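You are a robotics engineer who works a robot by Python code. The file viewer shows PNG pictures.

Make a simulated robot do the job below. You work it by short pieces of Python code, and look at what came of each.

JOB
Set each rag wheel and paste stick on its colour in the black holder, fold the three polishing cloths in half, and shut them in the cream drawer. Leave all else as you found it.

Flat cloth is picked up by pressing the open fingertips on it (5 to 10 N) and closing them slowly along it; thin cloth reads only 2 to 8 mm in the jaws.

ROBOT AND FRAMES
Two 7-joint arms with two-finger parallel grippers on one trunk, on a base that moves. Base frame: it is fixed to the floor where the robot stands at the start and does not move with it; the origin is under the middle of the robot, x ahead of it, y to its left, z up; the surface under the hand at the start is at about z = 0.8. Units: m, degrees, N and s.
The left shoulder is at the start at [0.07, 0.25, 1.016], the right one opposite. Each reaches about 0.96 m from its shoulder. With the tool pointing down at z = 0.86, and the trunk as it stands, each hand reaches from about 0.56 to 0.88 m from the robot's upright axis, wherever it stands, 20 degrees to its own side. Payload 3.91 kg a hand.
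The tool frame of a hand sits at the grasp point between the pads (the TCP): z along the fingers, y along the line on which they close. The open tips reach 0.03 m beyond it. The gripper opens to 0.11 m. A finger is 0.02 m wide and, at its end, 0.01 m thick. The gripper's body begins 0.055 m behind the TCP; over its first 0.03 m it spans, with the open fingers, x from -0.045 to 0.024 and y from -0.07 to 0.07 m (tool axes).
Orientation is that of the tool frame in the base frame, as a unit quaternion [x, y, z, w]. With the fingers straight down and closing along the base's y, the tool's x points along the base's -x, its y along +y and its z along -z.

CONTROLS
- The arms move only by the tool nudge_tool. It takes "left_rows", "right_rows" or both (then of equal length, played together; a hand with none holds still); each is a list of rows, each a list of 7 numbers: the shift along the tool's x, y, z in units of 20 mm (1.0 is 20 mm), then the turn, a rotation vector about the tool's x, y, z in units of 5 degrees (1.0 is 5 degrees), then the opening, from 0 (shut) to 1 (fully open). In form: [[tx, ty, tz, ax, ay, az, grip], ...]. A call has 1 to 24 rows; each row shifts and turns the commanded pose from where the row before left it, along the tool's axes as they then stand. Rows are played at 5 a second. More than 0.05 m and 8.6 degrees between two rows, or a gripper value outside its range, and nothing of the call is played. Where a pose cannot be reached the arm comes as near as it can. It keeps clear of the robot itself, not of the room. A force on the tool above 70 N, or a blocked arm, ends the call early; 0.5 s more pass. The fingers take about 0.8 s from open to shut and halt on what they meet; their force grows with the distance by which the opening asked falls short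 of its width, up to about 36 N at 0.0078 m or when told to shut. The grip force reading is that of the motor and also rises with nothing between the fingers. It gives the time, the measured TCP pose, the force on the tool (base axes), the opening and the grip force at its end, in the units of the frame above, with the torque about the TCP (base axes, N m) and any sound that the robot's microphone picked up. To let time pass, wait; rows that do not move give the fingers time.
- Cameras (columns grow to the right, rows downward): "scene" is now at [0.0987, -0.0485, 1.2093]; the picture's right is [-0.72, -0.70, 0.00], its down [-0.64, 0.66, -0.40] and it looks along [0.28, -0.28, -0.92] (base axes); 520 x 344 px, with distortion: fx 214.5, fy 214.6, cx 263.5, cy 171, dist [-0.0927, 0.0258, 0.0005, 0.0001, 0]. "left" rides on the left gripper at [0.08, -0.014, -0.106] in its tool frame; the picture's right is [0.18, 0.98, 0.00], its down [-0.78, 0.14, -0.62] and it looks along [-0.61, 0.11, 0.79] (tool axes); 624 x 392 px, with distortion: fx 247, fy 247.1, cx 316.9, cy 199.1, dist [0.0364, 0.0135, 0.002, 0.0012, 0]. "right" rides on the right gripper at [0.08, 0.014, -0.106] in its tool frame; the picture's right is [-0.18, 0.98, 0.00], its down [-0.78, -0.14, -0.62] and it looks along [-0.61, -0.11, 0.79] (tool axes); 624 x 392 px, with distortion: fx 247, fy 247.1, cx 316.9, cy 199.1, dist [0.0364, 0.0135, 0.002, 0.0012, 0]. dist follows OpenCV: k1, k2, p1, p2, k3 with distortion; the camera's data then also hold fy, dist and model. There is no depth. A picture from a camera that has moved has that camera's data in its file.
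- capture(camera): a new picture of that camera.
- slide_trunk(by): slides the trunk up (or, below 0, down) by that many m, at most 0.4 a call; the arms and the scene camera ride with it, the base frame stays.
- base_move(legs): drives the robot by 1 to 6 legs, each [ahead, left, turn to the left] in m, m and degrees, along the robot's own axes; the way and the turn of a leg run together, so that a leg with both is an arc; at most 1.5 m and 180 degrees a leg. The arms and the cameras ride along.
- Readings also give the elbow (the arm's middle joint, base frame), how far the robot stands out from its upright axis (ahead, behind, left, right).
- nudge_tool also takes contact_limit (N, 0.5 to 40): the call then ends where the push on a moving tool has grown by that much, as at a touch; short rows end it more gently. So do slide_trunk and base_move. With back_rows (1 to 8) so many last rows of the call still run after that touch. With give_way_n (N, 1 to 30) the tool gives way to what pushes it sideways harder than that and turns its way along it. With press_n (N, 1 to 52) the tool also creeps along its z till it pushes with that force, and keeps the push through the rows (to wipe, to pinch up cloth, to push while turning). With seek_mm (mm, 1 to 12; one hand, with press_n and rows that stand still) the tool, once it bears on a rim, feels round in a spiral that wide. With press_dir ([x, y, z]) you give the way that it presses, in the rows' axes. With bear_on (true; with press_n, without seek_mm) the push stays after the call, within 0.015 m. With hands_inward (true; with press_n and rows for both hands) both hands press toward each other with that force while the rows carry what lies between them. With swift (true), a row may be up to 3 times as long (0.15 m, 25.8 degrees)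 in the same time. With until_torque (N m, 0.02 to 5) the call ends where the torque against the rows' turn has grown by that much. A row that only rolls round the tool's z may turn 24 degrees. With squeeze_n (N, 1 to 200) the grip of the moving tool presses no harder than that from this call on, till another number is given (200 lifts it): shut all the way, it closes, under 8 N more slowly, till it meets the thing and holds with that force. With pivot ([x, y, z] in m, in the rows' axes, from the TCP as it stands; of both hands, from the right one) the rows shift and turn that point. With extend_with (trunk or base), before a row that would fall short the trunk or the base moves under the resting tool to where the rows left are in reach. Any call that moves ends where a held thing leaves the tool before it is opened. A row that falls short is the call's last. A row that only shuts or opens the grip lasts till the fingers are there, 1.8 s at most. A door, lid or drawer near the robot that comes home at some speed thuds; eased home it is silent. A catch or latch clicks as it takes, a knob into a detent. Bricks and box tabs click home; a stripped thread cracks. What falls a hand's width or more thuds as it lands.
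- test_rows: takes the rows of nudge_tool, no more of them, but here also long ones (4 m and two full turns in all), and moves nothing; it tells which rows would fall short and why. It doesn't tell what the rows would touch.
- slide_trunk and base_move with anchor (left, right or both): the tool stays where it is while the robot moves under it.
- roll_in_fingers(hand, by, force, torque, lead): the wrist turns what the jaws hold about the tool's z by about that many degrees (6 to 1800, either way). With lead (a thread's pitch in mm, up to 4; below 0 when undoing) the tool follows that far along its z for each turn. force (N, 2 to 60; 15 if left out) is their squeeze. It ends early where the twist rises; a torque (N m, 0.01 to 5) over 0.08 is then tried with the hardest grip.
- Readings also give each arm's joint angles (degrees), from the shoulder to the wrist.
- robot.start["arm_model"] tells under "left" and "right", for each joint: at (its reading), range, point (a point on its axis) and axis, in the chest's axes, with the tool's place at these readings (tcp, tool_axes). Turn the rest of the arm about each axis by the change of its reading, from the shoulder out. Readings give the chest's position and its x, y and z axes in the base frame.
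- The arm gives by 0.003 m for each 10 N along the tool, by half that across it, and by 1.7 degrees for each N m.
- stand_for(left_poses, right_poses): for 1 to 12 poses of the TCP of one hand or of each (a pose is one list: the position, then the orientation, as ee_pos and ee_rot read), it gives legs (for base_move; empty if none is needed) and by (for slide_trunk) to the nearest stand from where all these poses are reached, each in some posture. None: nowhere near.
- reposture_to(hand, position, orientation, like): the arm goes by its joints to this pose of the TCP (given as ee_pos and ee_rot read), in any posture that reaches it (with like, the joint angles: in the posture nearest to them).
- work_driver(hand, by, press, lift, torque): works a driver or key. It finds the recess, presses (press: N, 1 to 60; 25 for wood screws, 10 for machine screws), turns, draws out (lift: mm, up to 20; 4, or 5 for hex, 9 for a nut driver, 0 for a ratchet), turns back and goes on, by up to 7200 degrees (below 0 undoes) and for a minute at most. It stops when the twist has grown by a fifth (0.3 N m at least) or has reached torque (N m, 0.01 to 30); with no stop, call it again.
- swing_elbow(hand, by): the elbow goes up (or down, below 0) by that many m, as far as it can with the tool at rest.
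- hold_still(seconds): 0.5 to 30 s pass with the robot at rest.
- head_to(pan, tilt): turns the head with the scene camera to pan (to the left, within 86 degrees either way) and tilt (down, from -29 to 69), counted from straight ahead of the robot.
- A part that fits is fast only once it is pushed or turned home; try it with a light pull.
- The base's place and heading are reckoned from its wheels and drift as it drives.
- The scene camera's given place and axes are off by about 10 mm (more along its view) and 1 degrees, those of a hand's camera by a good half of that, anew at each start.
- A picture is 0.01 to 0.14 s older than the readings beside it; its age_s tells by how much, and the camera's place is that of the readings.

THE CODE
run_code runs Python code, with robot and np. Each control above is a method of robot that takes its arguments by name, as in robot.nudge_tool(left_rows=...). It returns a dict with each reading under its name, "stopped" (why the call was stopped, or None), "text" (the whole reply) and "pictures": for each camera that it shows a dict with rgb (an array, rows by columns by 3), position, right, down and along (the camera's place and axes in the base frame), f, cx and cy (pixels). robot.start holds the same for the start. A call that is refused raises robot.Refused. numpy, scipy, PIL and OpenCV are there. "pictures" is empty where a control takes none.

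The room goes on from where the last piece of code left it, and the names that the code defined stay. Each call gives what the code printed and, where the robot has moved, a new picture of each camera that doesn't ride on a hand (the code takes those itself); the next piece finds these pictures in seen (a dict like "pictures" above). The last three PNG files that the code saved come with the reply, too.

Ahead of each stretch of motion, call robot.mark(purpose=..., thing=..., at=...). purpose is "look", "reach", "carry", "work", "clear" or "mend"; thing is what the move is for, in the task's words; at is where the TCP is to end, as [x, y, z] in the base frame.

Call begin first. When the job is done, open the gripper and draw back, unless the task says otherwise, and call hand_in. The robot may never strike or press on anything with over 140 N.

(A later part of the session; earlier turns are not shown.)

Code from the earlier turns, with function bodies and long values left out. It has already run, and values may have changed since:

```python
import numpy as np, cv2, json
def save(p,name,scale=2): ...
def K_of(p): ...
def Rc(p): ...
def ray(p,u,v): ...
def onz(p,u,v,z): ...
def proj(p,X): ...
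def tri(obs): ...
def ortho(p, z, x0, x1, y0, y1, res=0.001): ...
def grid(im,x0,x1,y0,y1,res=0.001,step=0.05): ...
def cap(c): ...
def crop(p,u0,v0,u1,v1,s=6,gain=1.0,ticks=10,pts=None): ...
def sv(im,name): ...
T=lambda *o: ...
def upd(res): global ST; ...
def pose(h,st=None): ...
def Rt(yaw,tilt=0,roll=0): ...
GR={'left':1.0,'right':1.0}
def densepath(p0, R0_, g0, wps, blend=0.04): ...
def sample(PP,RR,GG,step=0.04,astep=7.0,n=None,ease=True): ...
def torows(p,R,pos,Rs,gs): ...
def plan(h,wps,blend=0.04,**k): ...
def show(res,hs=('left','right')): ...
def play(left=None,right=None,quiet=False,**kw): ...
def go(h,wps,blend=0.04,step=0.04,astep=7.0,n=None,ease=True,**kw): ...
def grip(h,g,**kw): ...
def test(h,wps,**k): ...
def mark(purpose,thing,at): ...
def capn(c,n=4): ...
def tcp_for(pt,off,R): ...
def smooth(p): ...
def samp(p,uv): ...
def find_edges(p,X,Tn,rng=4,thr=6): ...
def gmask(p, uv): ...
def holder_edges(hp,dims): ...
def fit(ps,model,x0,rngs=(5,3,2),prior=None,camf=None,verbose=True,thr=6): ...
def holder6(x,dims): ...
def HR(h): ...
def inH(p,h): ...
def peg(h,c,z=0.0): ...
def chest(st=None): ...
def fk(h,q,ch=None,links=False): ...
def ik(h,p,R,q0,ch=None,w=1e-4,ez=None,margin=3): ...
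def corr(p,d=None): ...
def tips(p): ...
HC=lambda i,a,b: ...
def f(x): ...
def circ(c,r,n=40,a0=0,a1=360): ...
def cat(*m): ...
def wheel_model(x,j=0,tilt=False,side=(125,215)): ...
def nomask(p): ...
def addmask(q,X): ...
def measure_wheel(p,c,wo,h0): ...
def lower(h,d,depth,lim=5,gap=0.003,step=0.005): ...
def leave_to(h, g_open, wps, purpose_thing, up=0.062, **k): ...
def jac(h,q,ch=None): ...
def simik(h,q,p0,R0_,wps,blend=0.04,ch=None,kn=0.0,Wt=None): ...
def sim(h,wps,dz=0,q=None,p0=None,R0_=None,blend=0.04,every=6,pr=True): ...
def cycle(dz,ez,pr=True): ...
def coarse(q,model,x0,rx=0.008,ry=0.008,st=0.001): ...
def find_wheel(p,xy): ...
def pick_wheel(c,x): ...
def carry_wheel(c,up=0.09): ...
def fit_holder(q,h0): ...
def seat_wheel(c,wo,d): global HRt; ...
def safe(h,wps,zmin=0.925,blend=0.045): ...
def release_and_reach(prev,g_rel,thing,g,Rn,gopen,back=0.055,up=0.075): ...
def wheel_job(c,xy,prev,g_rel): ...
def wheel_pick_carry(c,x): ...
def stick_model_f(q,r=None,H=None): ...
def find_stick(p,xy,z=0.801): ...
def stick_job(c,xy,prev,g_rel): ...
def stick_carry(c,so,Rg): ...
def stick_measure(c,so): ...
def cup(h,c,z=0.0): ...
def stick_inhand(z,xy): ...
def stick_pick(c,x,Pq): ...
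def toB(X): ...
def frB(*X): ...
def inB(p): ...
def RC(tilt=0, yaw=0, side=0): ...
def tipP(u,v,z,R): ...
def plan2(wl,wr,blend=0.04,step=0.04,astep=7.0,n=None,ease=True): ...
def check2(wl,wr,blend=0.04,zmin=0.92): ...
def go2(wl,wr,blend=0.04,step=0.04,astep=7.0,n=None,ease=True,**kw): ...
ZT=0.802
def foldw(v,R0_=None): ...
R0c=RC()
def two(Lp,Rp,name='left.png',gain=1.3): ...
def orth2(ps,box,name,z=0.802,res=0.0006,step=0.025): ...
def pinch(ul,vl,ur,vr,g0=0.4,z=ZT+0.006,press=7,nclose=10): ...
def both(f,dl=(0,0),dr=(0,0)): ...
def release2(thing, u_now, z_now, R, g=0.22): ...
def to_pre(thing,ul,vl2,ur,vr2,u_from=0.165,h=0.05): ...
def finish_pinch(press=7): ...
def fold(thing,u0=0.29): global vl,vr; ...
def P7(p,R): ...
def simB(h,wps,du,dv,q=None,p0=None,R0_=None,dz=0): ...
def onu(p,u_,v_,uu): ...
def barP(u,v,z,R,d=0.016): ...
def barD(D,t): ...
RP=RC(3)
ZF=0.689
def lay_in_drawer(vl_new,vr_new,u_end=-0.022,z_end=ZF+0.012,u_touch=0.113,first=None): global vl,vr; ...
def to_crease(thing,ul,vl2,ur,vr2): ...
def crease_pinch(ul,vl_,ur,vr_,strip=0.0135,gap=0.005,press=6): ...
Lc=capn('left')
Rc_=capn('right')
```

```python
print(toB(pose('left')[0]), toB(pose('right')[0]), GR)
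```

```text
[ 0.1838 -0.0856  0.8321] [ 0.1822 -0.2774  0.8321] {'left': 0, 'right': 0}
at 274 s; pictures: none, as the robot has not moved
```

```python
vl=toB(pose('left')[0])[1]-0.001; vr=toB(pose('right')[0])[1]+0.001
wl,wr=both([(0.20,ZT+0.07,R0c,0),(0.20,ZT+0.145,R0c,0)])
assert check2(wl,wr)
mark("carry","pink polishing cloth",tipP(-0.055,0.050,ZF+0.014,R0c))
res=go2(wl,wr,step=0.018)
Lc=capn('left');Rc_=capn('right'); two(Lc,Rc_)
```

```text
left sim end [ 74.  36. -77. 105.  79. -97. -22.] elbow [0.0401 0.2466 1.1277] min z 1.067 err 0.0000
right sim end [  72.   24.  -75.  100. -105.  100.  -18.] elbow [ 0.0701 -0.6179  1.1076] min z 1.045 err 0.0000
every row is in reach
t 275.9 stopped=None
 left p=[ 0.1786 -0.1276  0.9751] z=[-0.003  0.    -1.   ] y=[ 0.976 -0.216 -0.003] F=[0.1, -0.4, -1.0] Tq=[-0.03, 0.03, 0.01] w=0.0020 gf=21.8 q=[74.3, 36.2, -77.0, 105.6, 78.7, -96.7, -22.5]
 right p=[ 0.1362 -0.3144  0.9745] z=[ 0.008 -0.001 -1.   ] y=[ 0.976 -0.219  0.008] F=[0.2, 0.5, -0.5] Tq=[0.01, 0.02, 0.0] w=0.0020 gf=35.6 q=[72.4, 24.4, -75.1, 101.1, -105.2, 99.9, -16.7]
  * left joints allow a turn about the tool's z of: [150.0, -200.0]
  * right joints allow a turn about the tool's z of: [190.0, -150.0]
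at 278 s; pictures: scene, left.png
```

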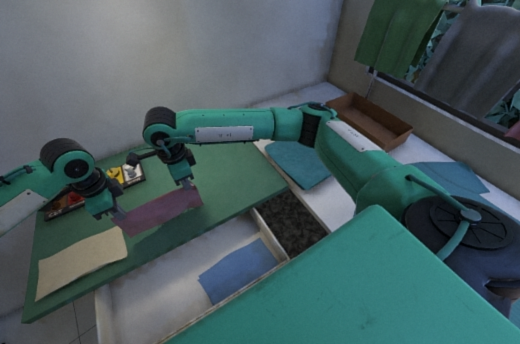

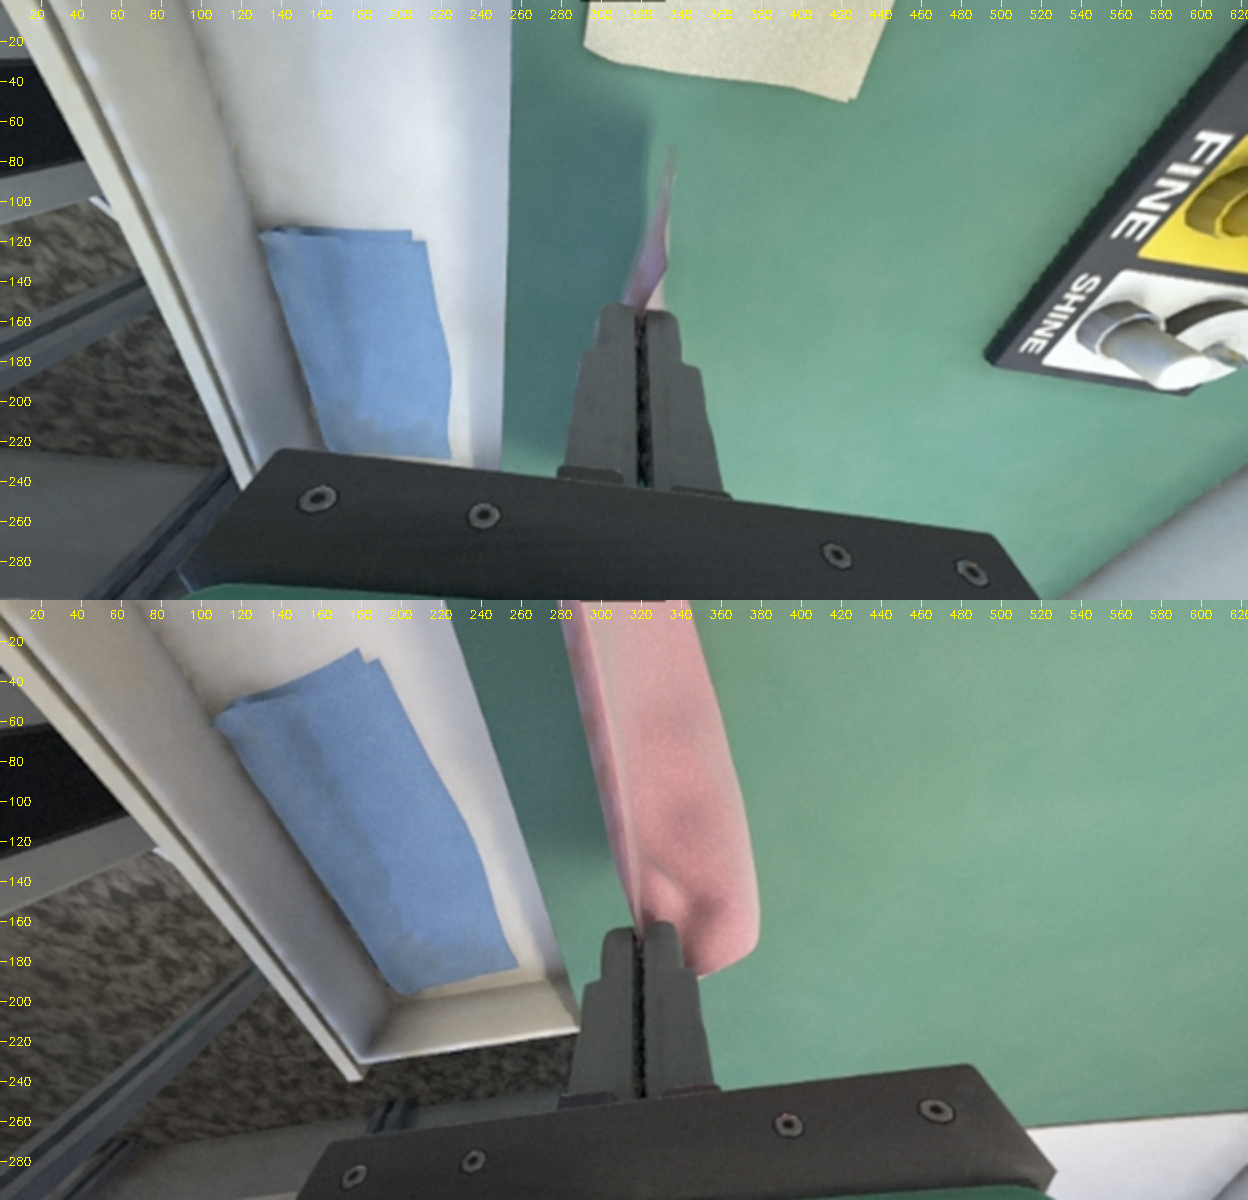

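```python
sp=vl-vr; print(sp)
Lc,Rc_=lay_in_drawer(0.048,0.048-sp,u_end=-0.055,z_end=ZF+0.014)
```

```text
0.189806914518523
left sim end [ 41.  64. -93. 129.  41. -70. -14.] elbow [-0.1551  0.3783  1.0648] min z 1.065 err 0.0000
right sim end [  49.    7. -101.  106. -134.   88.   13.] elbow [ 0.014  -0.5035  0.9492] min z 0.949 err 0.0000
every row is in reach
t 285.7 stopped=None
 left p=[-0.044   0.0586  0.733 ] z=[ 0.004 -0.005 -1.   ] y=[ 0.977 -0.214  0.005] F=[0.5, 0.1, -0.8] Tq=[-0.02, 0.06, 0.0] w=0.0020 gf=21.6 q=[40.2, 63.6, -92.6, 129.1, 40.3, -69.9, -14.5]
 right p=[-0.084  -0.1263  0.7339] z=[-0.003 -0.003 -1.   ] y=[ 0.977 -0.211 -0.003] F=[0.4, -0.1, -0.1] Tq=[0.0, 0.05, 0.0] w=0.0020 gf=35.9 q=[51.7, 6.7, -103.0, 106.0, -131.3, 86.2, 14.8]
  * left joints allow a turn about the tool's z of: [180.0, -270.0]
  * right joints allow a turn about the tool's z of: [190.0, -210.0]
at 286 s; pictures: scene, right.png, left.png
```

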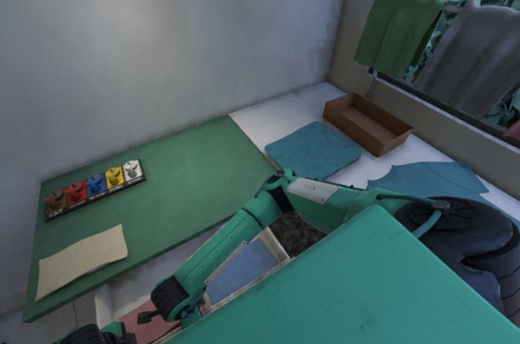

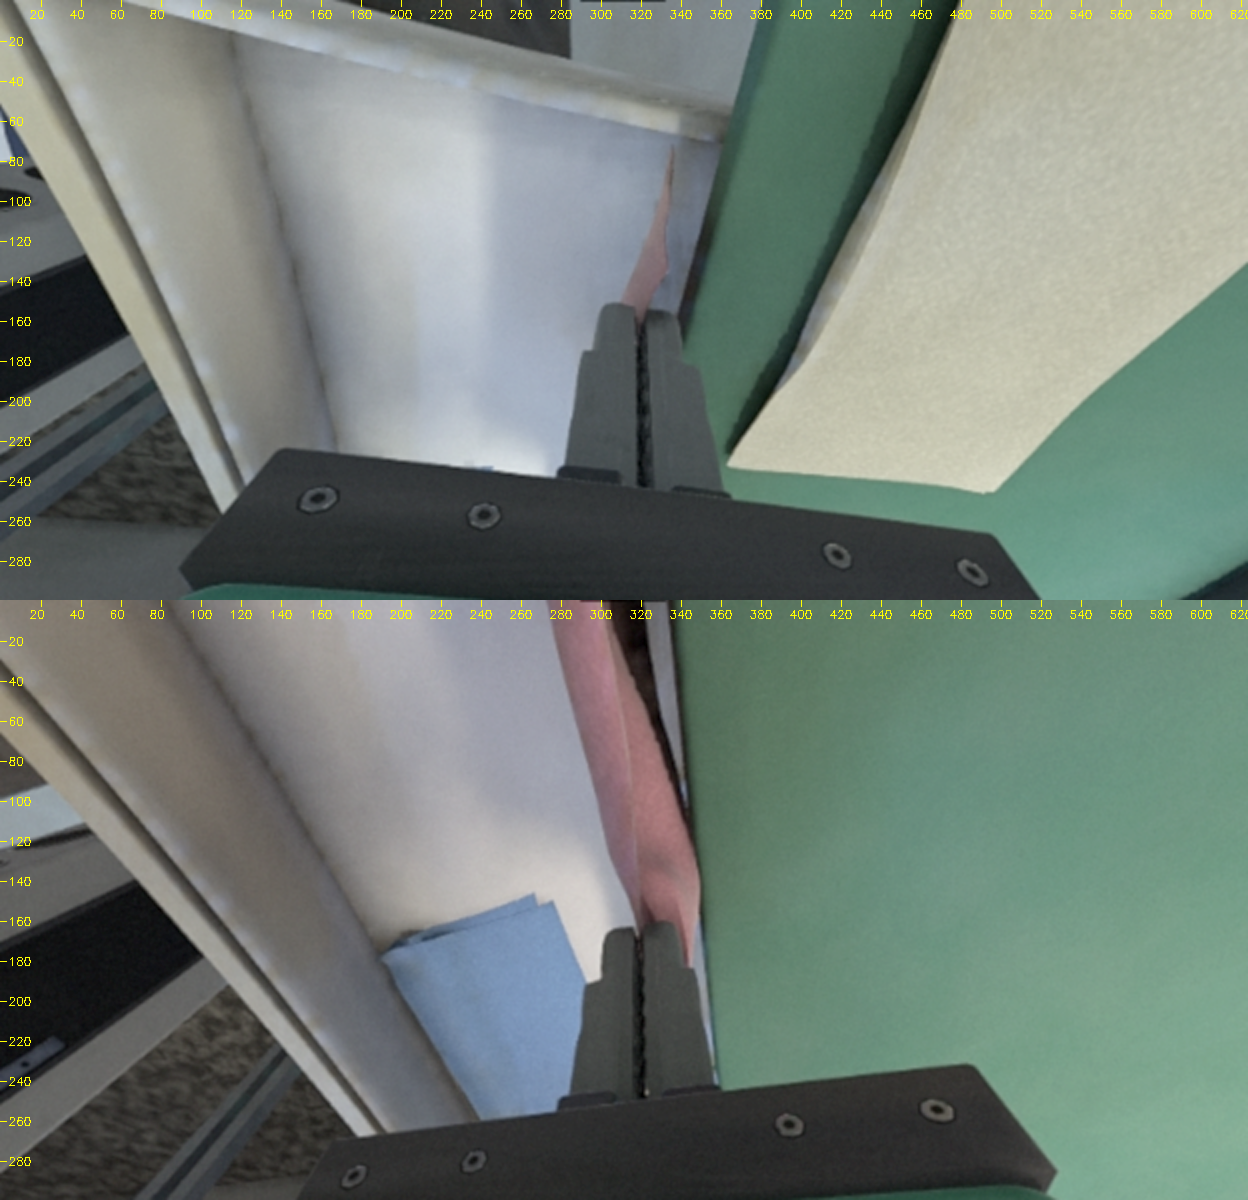

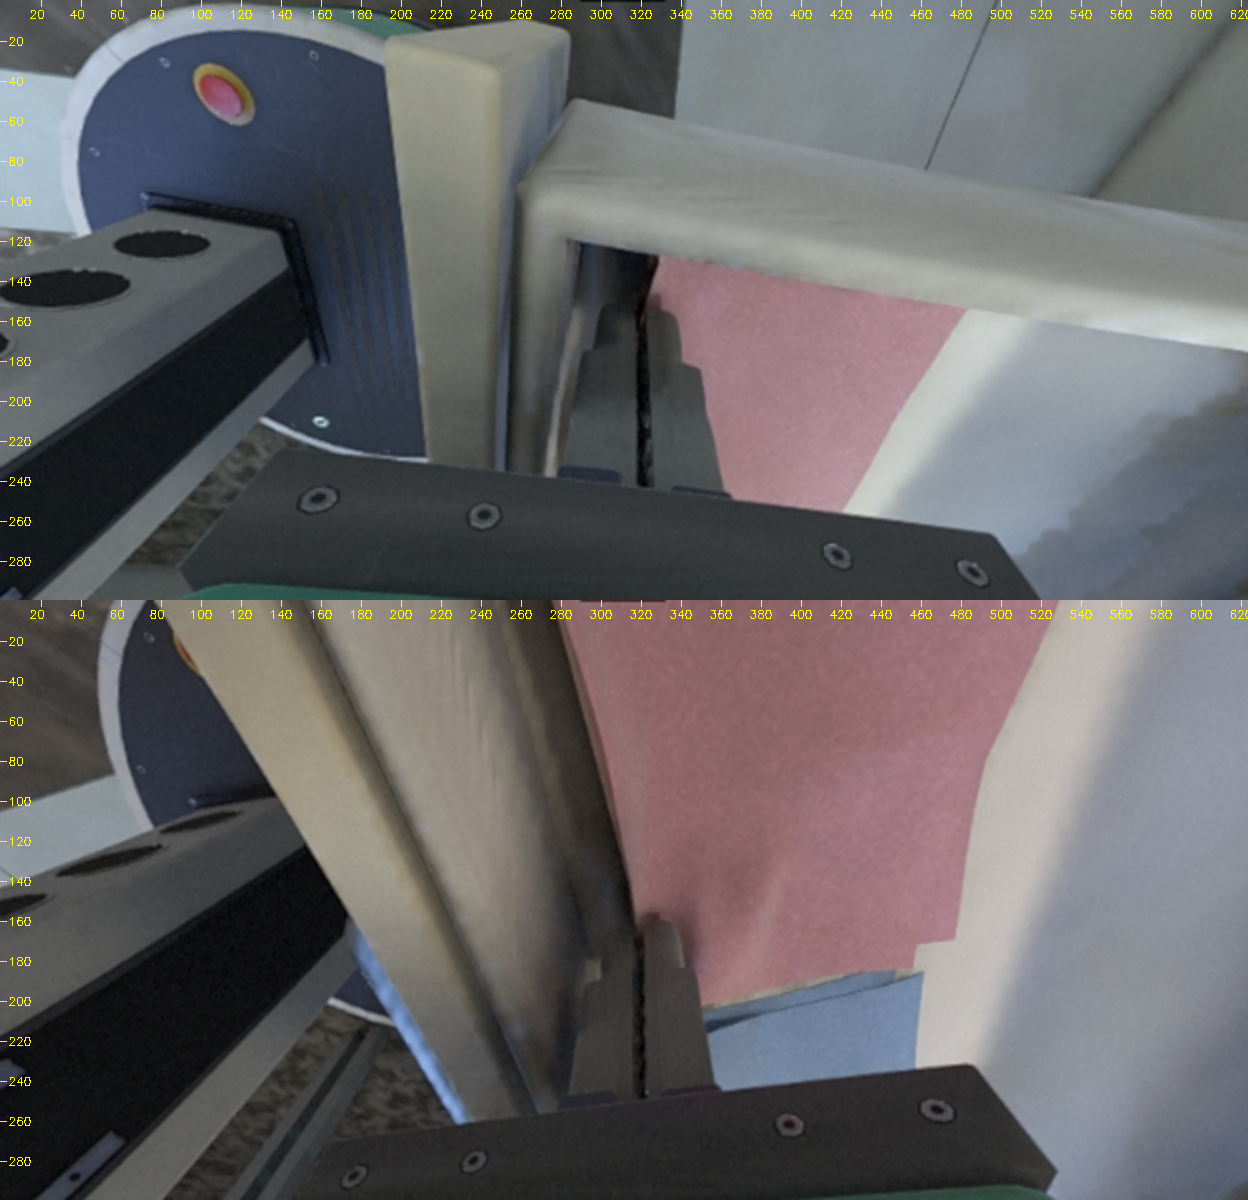

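```python
u0=toB(pose('left')[0])[0]; print(u0,toB(pose('right')[0]))
mark("clear","pink polishing cloth",tipP(-0.01,vl,ZF+0.135,R0c))
wl,wr=both([(-0.055+0.011,ZF+0.015,R0c,0.2)])
res=go2(wl,wr,n=2,ease=False,quiet=True)
wl,wr=both([(-0.043,ZF+0.06,R0c,0.2),(-0.01,ZF+0.135,R0c,0.22)])
assert check2(wl,wr,zmin=0.88)
res=go2(wl,wr,step=0.025)
Lc=capn('left');Rc_=capn('right'); two(Lc,Rc_)
orth2([Lc,Rc_],(-0.12,0.14,-0.25,0.13),'right.png',z=ZF+0.003)
```

```text
-0.05555707041869329 [-0.0549 -0.1414  0.7339]
left sim end [ 53.  67. -84. 137.  59. -82. -18.] elbow [-0.1419  0.3898  1.109 ] min z 1.066 err 0.0000
right sim end [  61.    8.  -92.  113. -119.   95.   14.] elbow [ 0.063 -0.504  1.022] min z 0.970 err 0.0000
every row is in reach
t 288.7 stopped=None
 left p=[0.0006 0.048  0.8539] z=[ 0.003  0.003 -1.   ] y=[ 0.976 -0.216  0.003] F=[0.1, 0.4, -0.9] Tq=[-0.05, 0.01, 0.0] w=0.0250 gf=0.1 q=[53.7, 66.8, -84.8, 137.1, 59.1, -81.6, -17.9]
 right p=[-0.0393 -0.137   0.8545] z=[-0.006  0.001 -1.   ] y=[ 0.978 -0.209 -0.006] F=[0.3, -0.1, -0.2] Tq=[0.0, 0.06, 0.0] w=0.0250 gf=0.1 q=[61.4, 7.4, -92.5, 112.6, -118.5, 95.1, 14.1]
  * left joints allow a turn about the tool's z of: [160.0, -210.0]
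  * right joints allow a turn about the tool's z of: [170.0, -190.0]
at 289 s; pictures: scene, left.png, right.png
```

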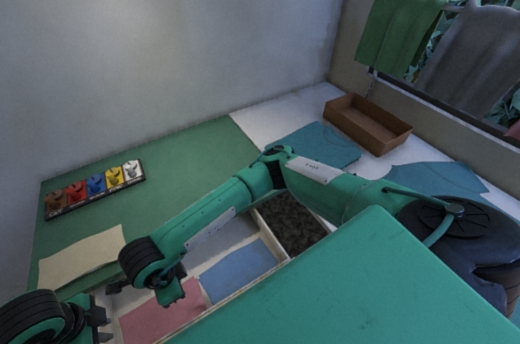

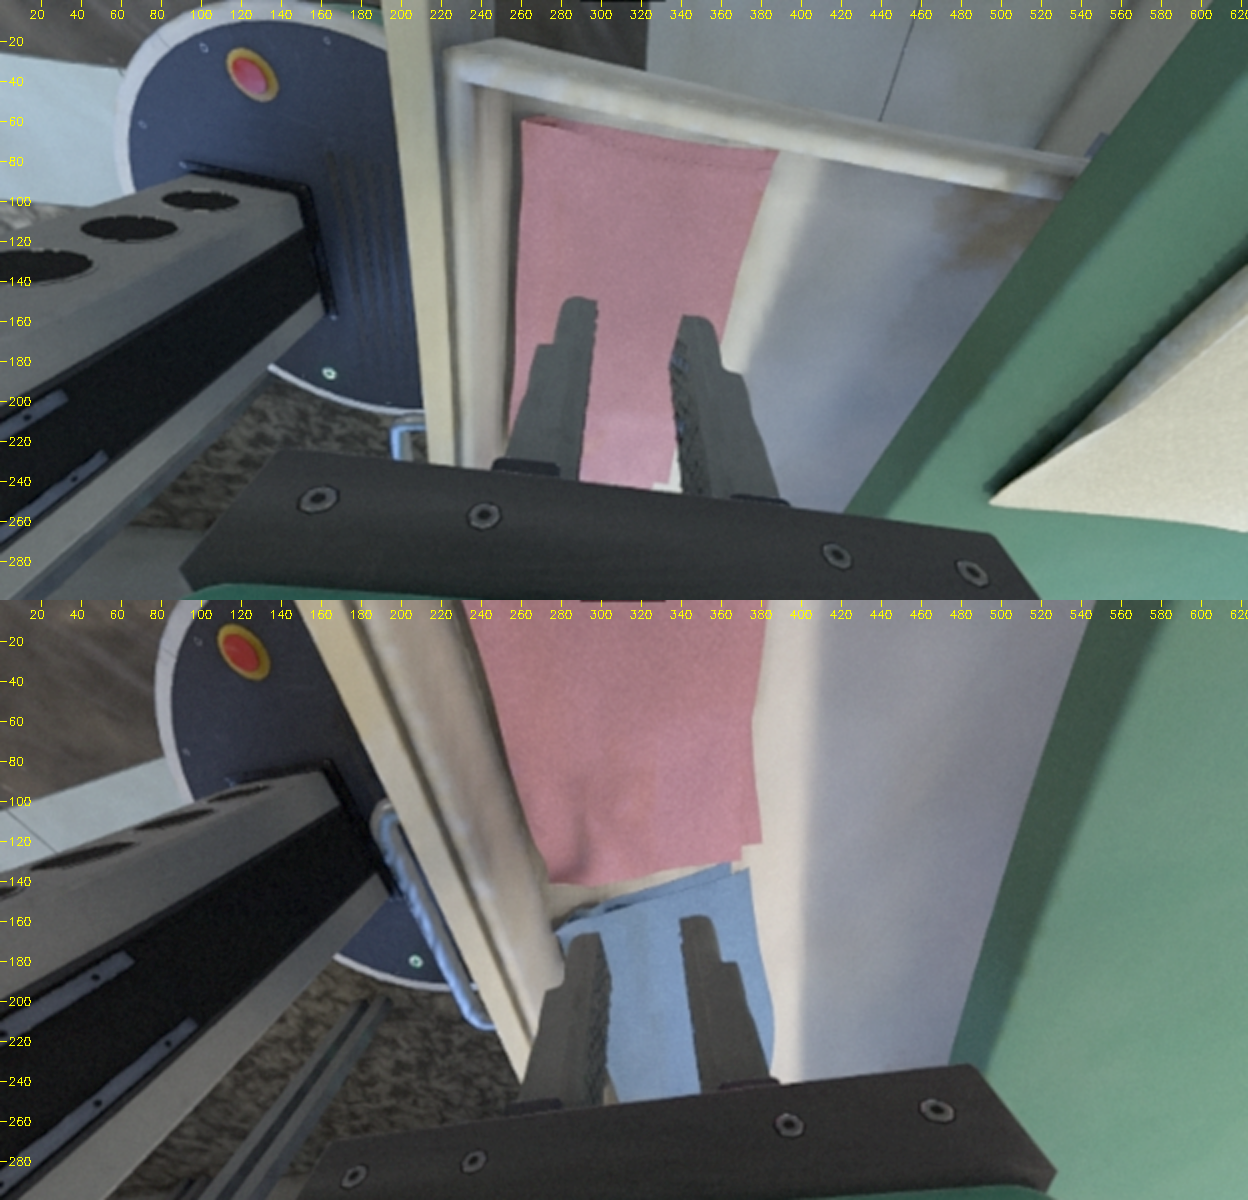

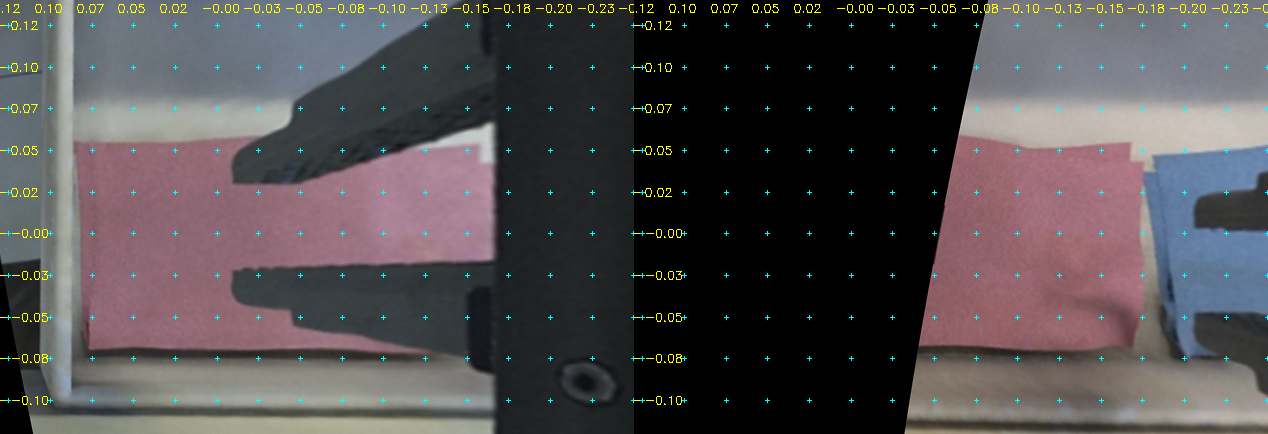

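```python
Lc,Rc_=to_crease("cream polishing cloth",0.178,0.193,0.178,0.003)
two(Lc,Rc_)
orth2([Lc,Rc_],(0.12,0.34,-0.08,0.28),'right.png',z=0.805)
```

```text
left sim end [ 63.  67. -78. 103.  77. -79. -54.] elbow [-0.1281  0.3913  1.1368] min z 1.112 err 0.0000
right sim end [  69.  -15.  -86.   63. -112.   89.  -14.] elbow [ 0.0719 -0.3513  1.0788] min z 1.025 err 0.0000
every row is in reach
t 290.8 stopped=None
 left p=[0.2151 0.151  0.8724] z=[ 0.     0.003 -1.   ] y=[ 0.978 -0.209 -0.   ] F=[0.2, 0.3, -0.8] Tq=[-0.05, 0.02, 0.0] w=0.0250 gf=0.0 q=[61.5, 67.5, -76.9, 103.3, 76.2, -79.5, -53.6]
 right p=[ 0.1749 -0.0359  0.872 ] z=[ 0.004  0.001 -1.   ] y=[ 0.976 -0.218  0.004] F=[0.3, -0.1, 0.1] Tq=[0.0, 0.06, 0.0] w=0.0250 gf=0.1 q=[68.8, -14.3, -85.7, 63.2, -112.9, 88.8, -13.0]
  * left joints allow a turn about the tool's z of: [110.0, -230.0]
  * right joints allow a turn about the tool's z of: [180.0, -160.0]
at 291 s; pictures: scene, left.png, right.png
```

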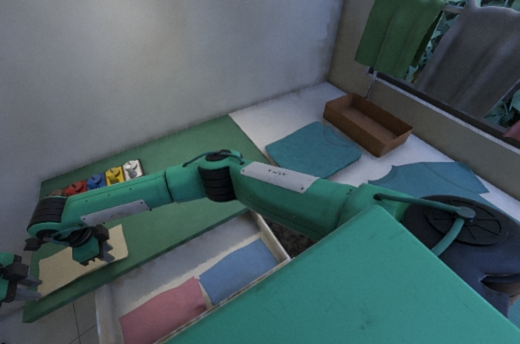

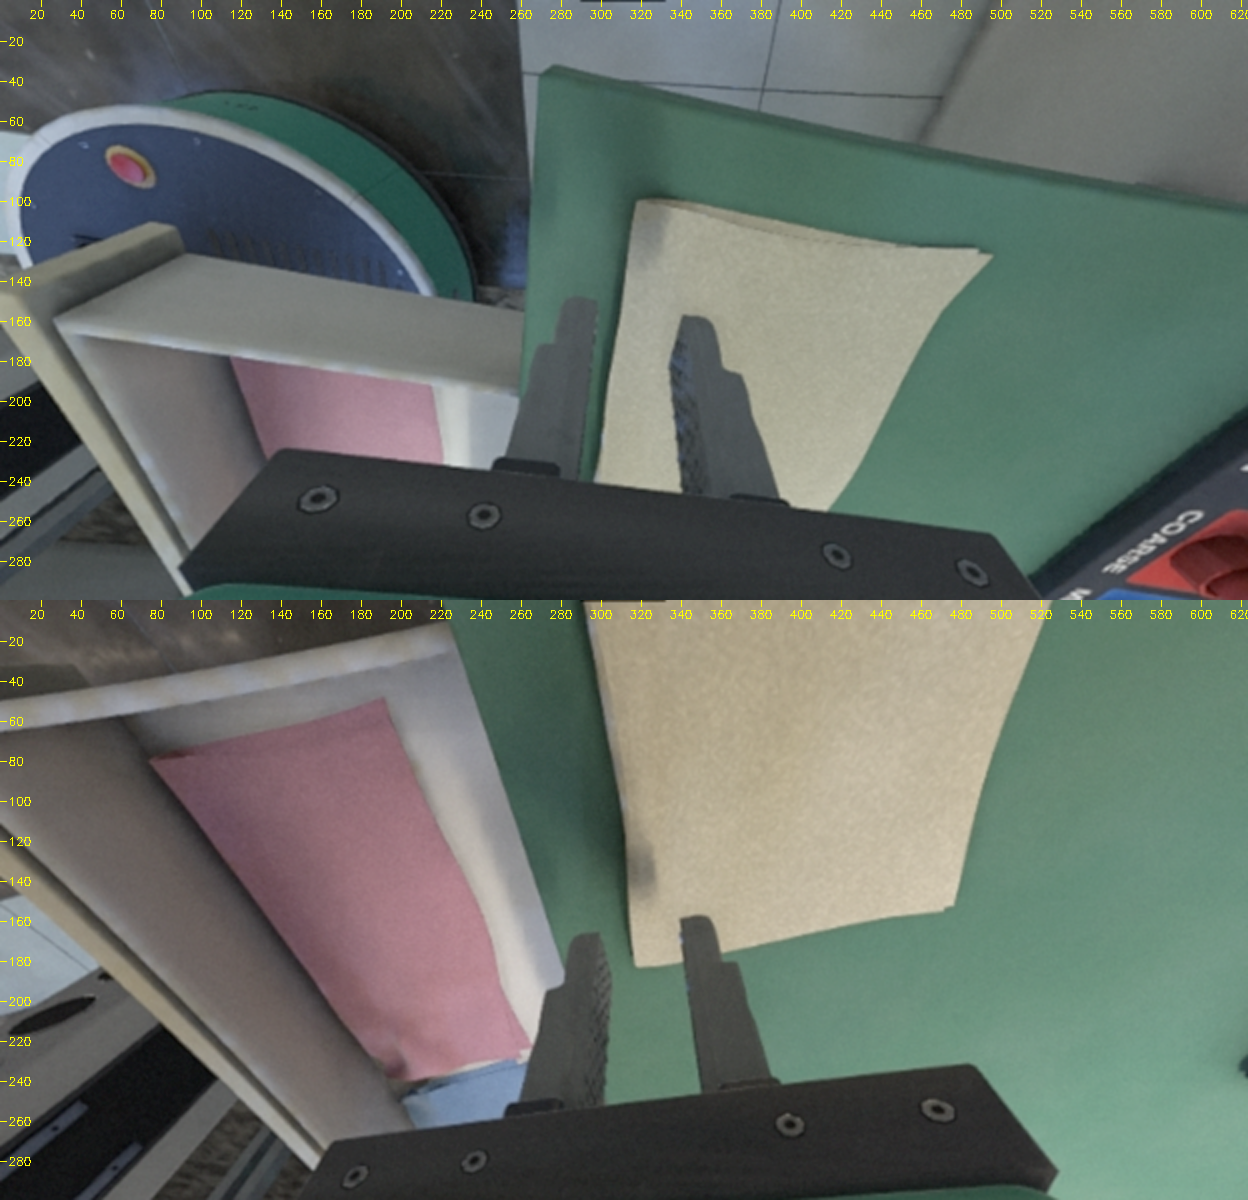

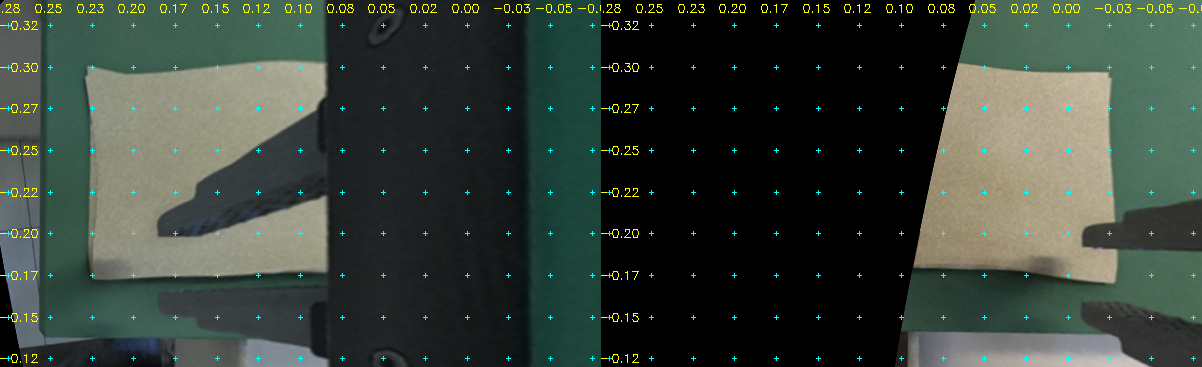

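```python
def edge(p,v):
    box=(0.155,0.195,v-0.008,v+0.008)
    im=ortho(inB(p),0.805,*box,res=0.0002).astype(float)
    prof=im[:,:,0].mean(1)
    us=box[1]-np.arange(len(prof))*0.0002
    g=np.gradient(np.convolve(prof,np.ones(5)/5,'same'))[5:-5]
    return us[5+np.argmin(g)]
for v in (0.21,0.2,0.193): print('L',v,edge(Lc,v))
for v in (0.015,0.003,-0.005): print('R',v,edge(Rc_,v))
```

```text
L 0.21 0.1728
L 0.2 0.1734
L 0.193 0.1736
R 0.015 0.1754
R 0.003 0.1734
R -0.005 0.1724
at 291 s; pictures: none, as the robot has not moved
```

```python
mark("work","cream polishing cloth",tipP(0.186,0.194,ZT,RP))
res=crease_pinch(0.1735,0.194,0.1735,0.003)
Lc=capn('left');Rc_=capn('right'); two(Lc,Rc_)
```

```text
t 294.2 stopped=None
 left p=[0.2203 0.1503 0.8322] z=[ 0.05  -0.011 -0.999] y=[ 0.975 -0.216  0.051] F=[-4.0, 1.1, 5.0] Tq=[0.01, 0.08, 0.02] w=0.0023 gf=4.4 q=[57.7, 66.2, -77.8, 101.1, 71.8, -72.9, -53.8]
 right p=[ 0.1795 -0.0353  0.8308] z=[ 0.046 -0.012 -0.999] y=[ 0.974 -0.22   0.047] F=[-3.3, 1.4, 5.4] Tq=[-0.02, 0.12, -0.03] w=0.0051 gf=3.7 q=[66.5, -15.3, -89.0, 59.7, -116.0, 84.1, -13.8]
  * left_mean force: [-3.92, 1.0, 5.01]
  * right_mean force: [-3.34, 1.18, 5.78]
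  * left joints allow a turn about the tool's z of: [120.0, -230.0]
  * right joints allow a turn about the tool's z of: [170.0, -160.0]
at 294 s; pictures: scene, left.png
```

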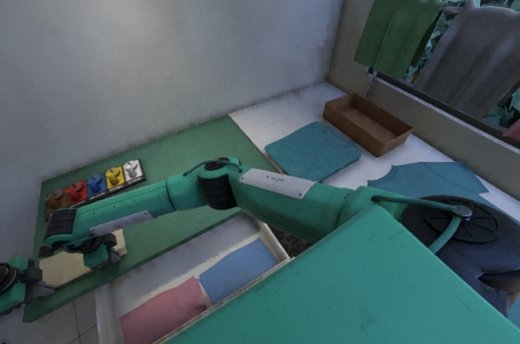

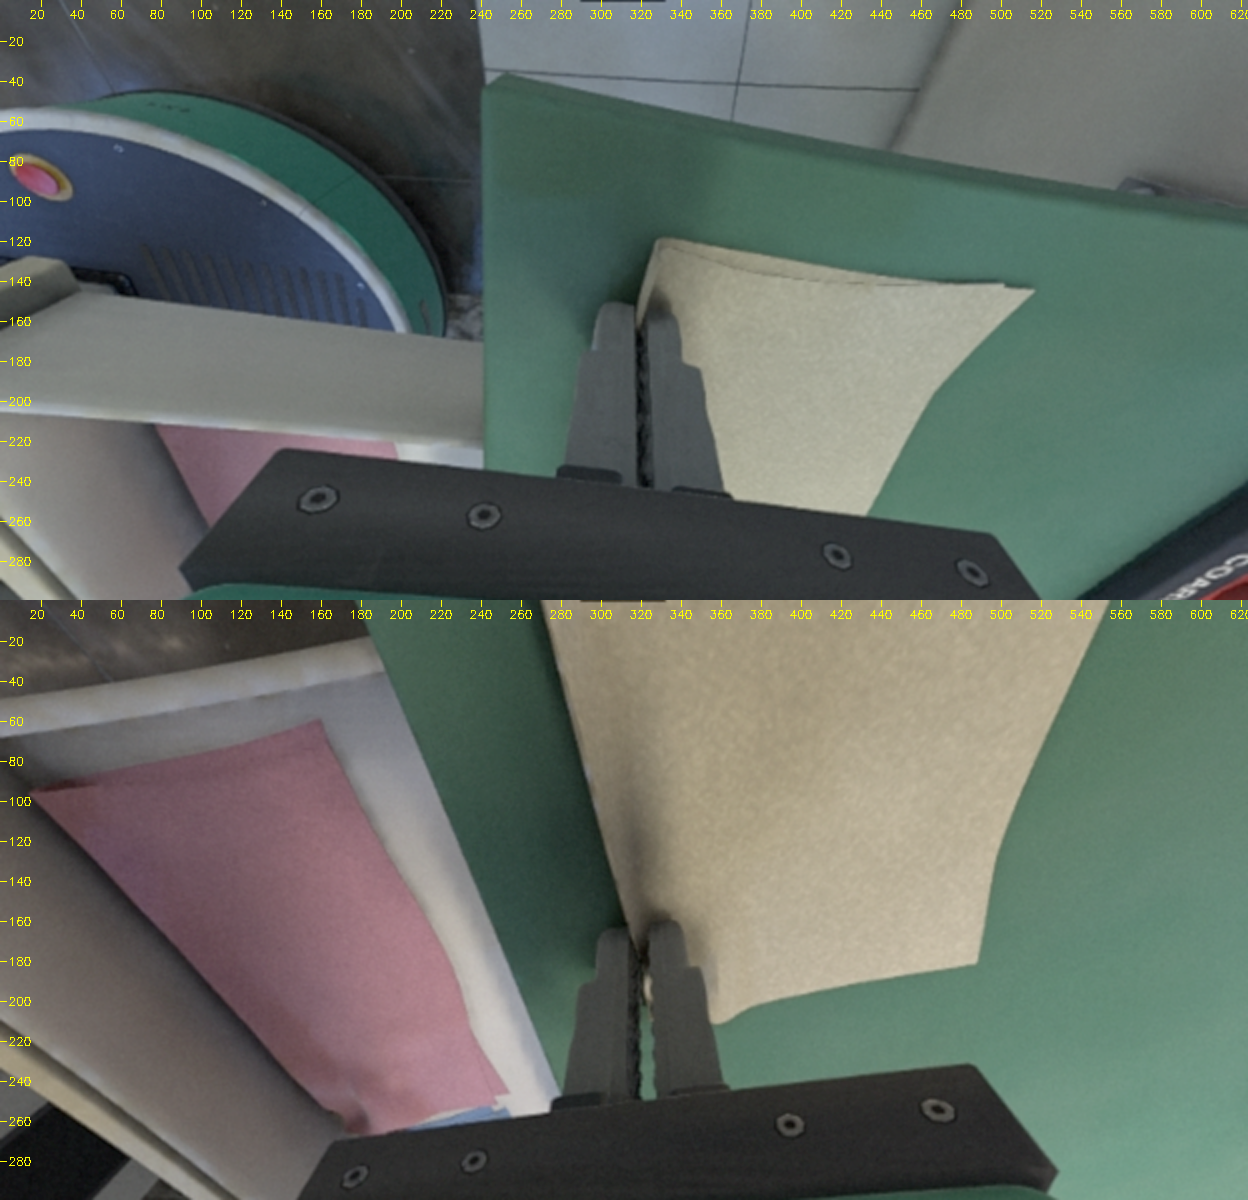

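```python
res=play(left=[[0,0,0,0,0,0,0]],right=[[0,0,0,0,0,0,0]],squeeze_n=20)
Lc=capn('left');Rc_=capn('right'); two(Lc,Rc_)
```

```text
t 295.1 stopped=None
 left p=[0.2212 0.1502 0.8321] z=[ 0.052 -0.017 -0.998] y=[ 0.975 -0.216  0.055] F=[-3.9, 0.2, 4.4] Tq=[0.02, 0.07, 0.03] w=0.0020 gf=22.7 q=[57.6, 66.3, -77.7, 100.9, 72.1, -72.7, -54.1]
 right p=[ 0.1798 -0.0354  0.8308] z=[ 0.048 -0.015 -0.999] y=[ 0.975 -0.218  0.05 ] F=[-2.2, 1.3, 4.8] Tq=[-0.01, 0.08, -0.01] w=0.0020 gf=21.8 q=[66.6, -15.4, -89.2, 59.6, -116.1, 84.3, -13.8]
  * left_mean force: [-3.97, 0.62, 4.74]
  * right_mean force: [-2.02, 1.18, 4.81]
  * left joints allow a turn about the tool's z of: [120.0, -230.0]
  * right joints allow a turn about the tool's z of: [170.0, -160.0]
at 295 s; pictures: scene, left.png
```

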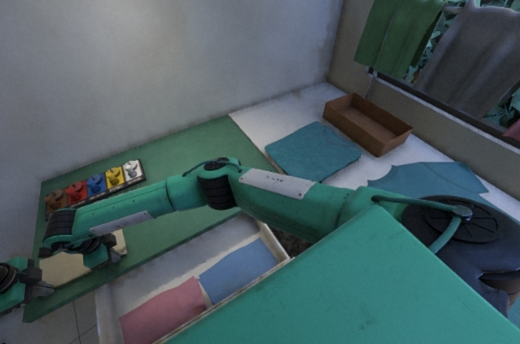

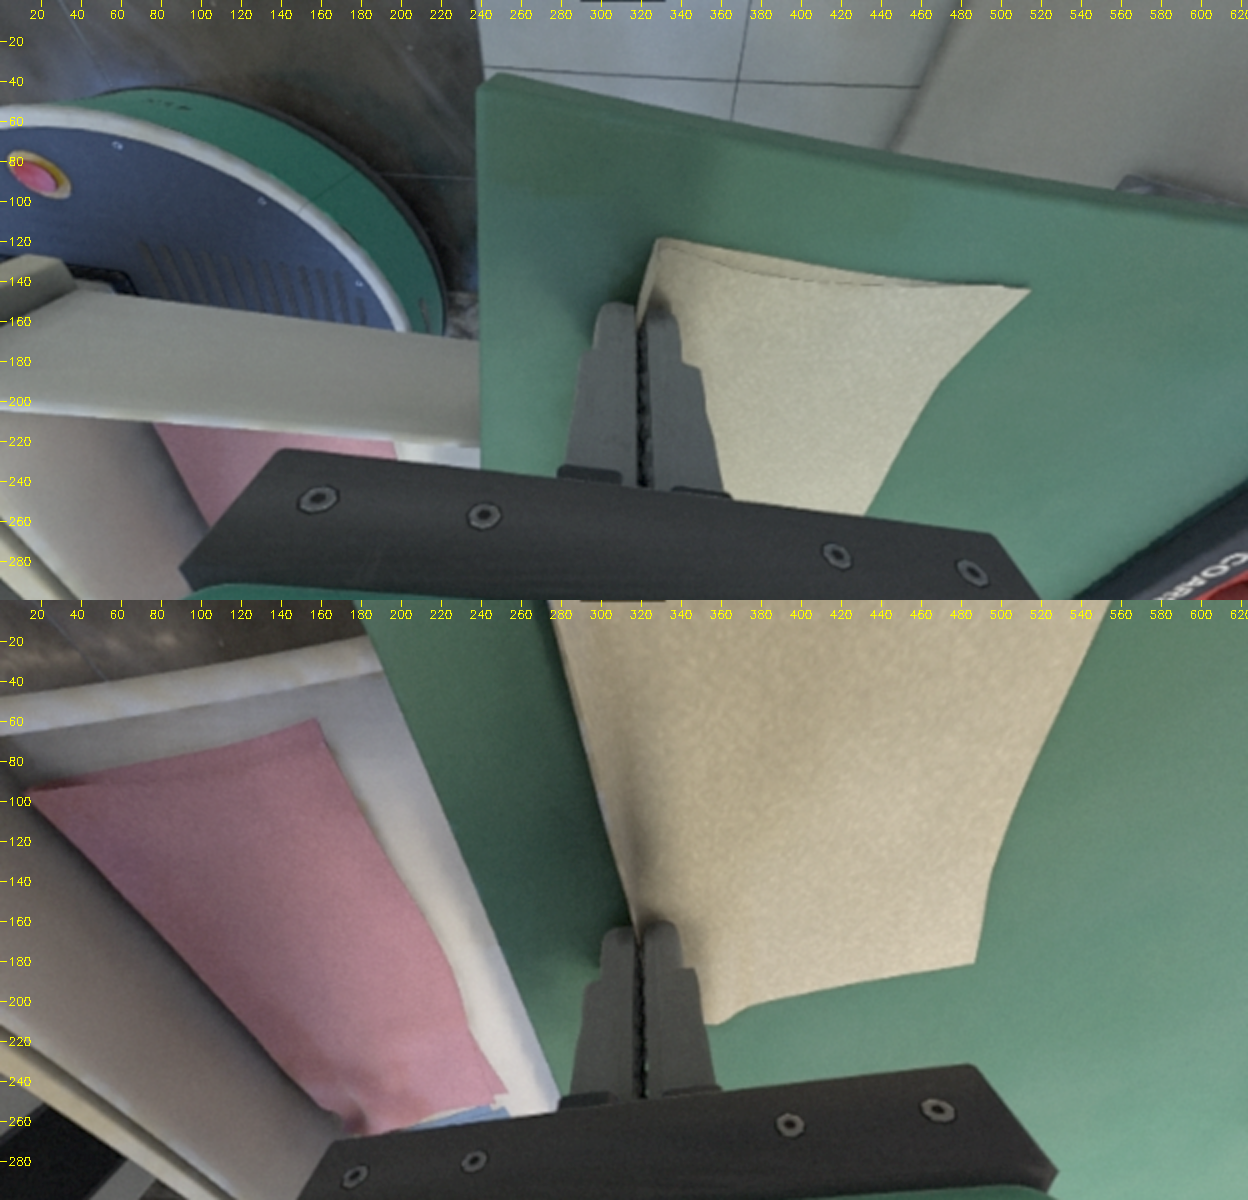

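```python
vl=toB(pose('left')[0])[1]-0.001; vr=toB(pose('right')[0])[1]+0.001
wl,wr=both([(0.20,ZT+0.07,R0c,0),(0.20,ZT+0.145,R0c,0)])
assert check2(wl,wr)
mark("carry","cream polishing cloth",tipP(-0.05,0.040,ZF+0.02,R0c))
res=go2(wl,wr,step=0.018)
Lc=capn('left');Rc_=capn('right'); two(Lc,Rc_); print(vl,vr)
```

```text
left sim end [ 70.  67. -72. 103.  82. -92. -55.] elbow [-0.1167  0.3902  1.1596] min z 1.123 err 0.0000
right sim end [  77.  -15.  -80.   62. -107.   96.  -15.] elbow [ 0.0861 -0.3462  1.1361] min z 1.068 err 0.0000
every row is in reach
t 297.6 stopped=None
 left p=[0.2382 0.1448 0.9742] z=[-0.001  0.002 -1.   ] y=[ 0.976 -0.216 -0.002] F=[0.0, 0.0, -0.9] Tq=[0.0, -0.01, 0.0] w=0.0020 gf=21.9 q=[68.8, 66.5, -70.3, 103.0, 81.7, -92.1, -55.0]
 right p=[ 0.1974 -0.0389  0.9749] z=[ 0.005  0.004 -1.   ] y=[ 0.977 -0.211  0.004] F=[0.1, -0.2, -0.5] Tq=[0.03, 0.04, 0.0] w=0.0020 gf=21.3 q=[77.8, -15.0, -80.6, 62.9, -106.5, 95.0, -14.4]
  * left joints allow a turn about the tool's z of: [110.0, -230.0]
  * right joints allow a turn about the tool's z of: [190.0, -150.0]
0.1931956305751464 0.005035213171608413
at 299 s; pictures: scene, left.png
```

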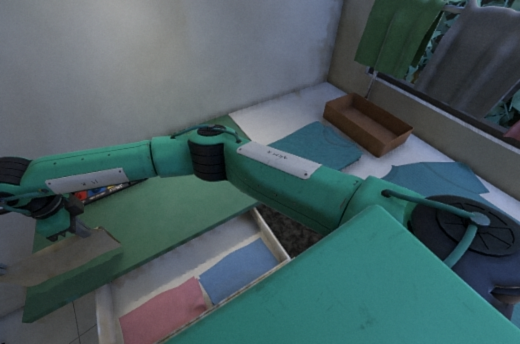

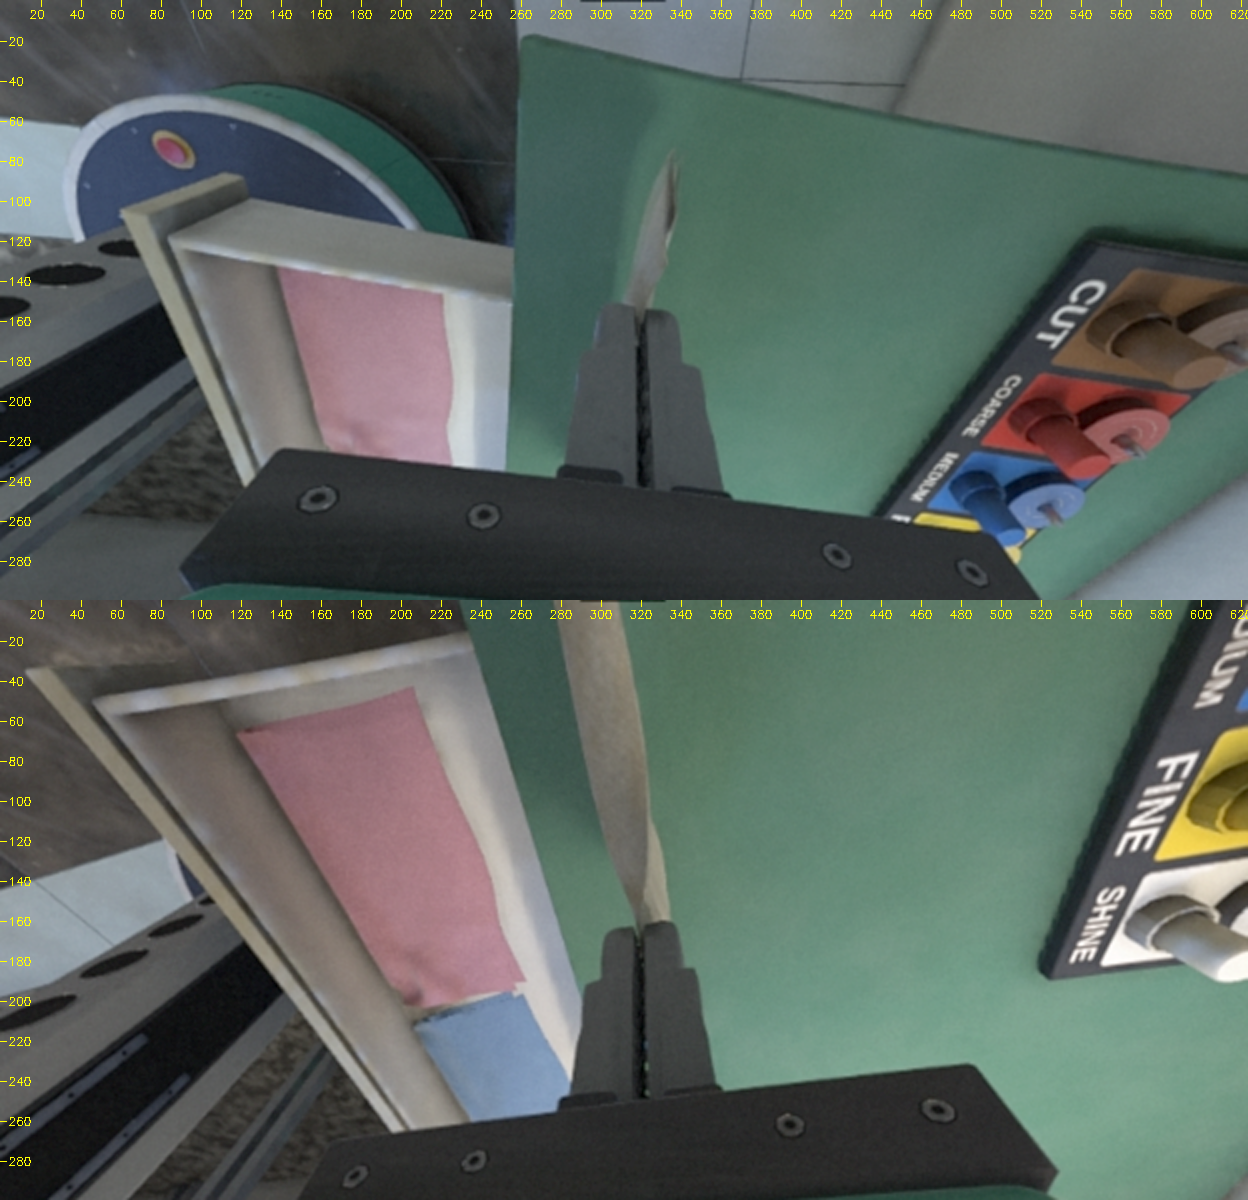

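```python
sp=vl-vr
Lc,Rc_=lay_in_drawer(0.046,0.046-sp,u_end=-0.053,z_end=ZF+0.020)
```

```text
left sim end [ 39.  63. -90. 130.  41. -72. -15.] elbow [-0.1583  0.3788  1.0583] min z 1.058 err 0.0000
right sim end [  51.    7. -102.  107. -132.   87.   15.] elbow [ 0.0239 -0.5006  0.9625] min z 0.962 err 0.0000
every row is in reach
t 306.4 stopped=None
 left p=[-0.0416  0.0557  0.7393] z=[-0.003  0.003 -1.   ] y=[ 0.977 -0.214 -0.003] F=[0.3, 0.3, -0.9] Tq=[-0.04, 0.03, 0.01] w=0.0020 gf=21.8 q=[39.1, 63.3, -90.1, 129.5, 41.6, -71.9, -15.4]
 right p=[-0.0824 -0.1272  0.7387] z=[-0.003 -0.005 -1.   ] y=[ 0.976 -0.218 -0.002] F=[0.5, 0.0, 0.0] Tq=[-0.01, 0.07, 0.01] w=0.0020 gf=22.1 q=[53.7, 6.4, -104.2, 106.4, -129.8, 85.4, 16.5]
  * left joints allow a turn about the tool's z of: [180.0, -270.0]
  * right joints allow a turn about the tool's z of: [190.0, -210.0]
at 306 s; pictures: scene, right.png, left.png
```

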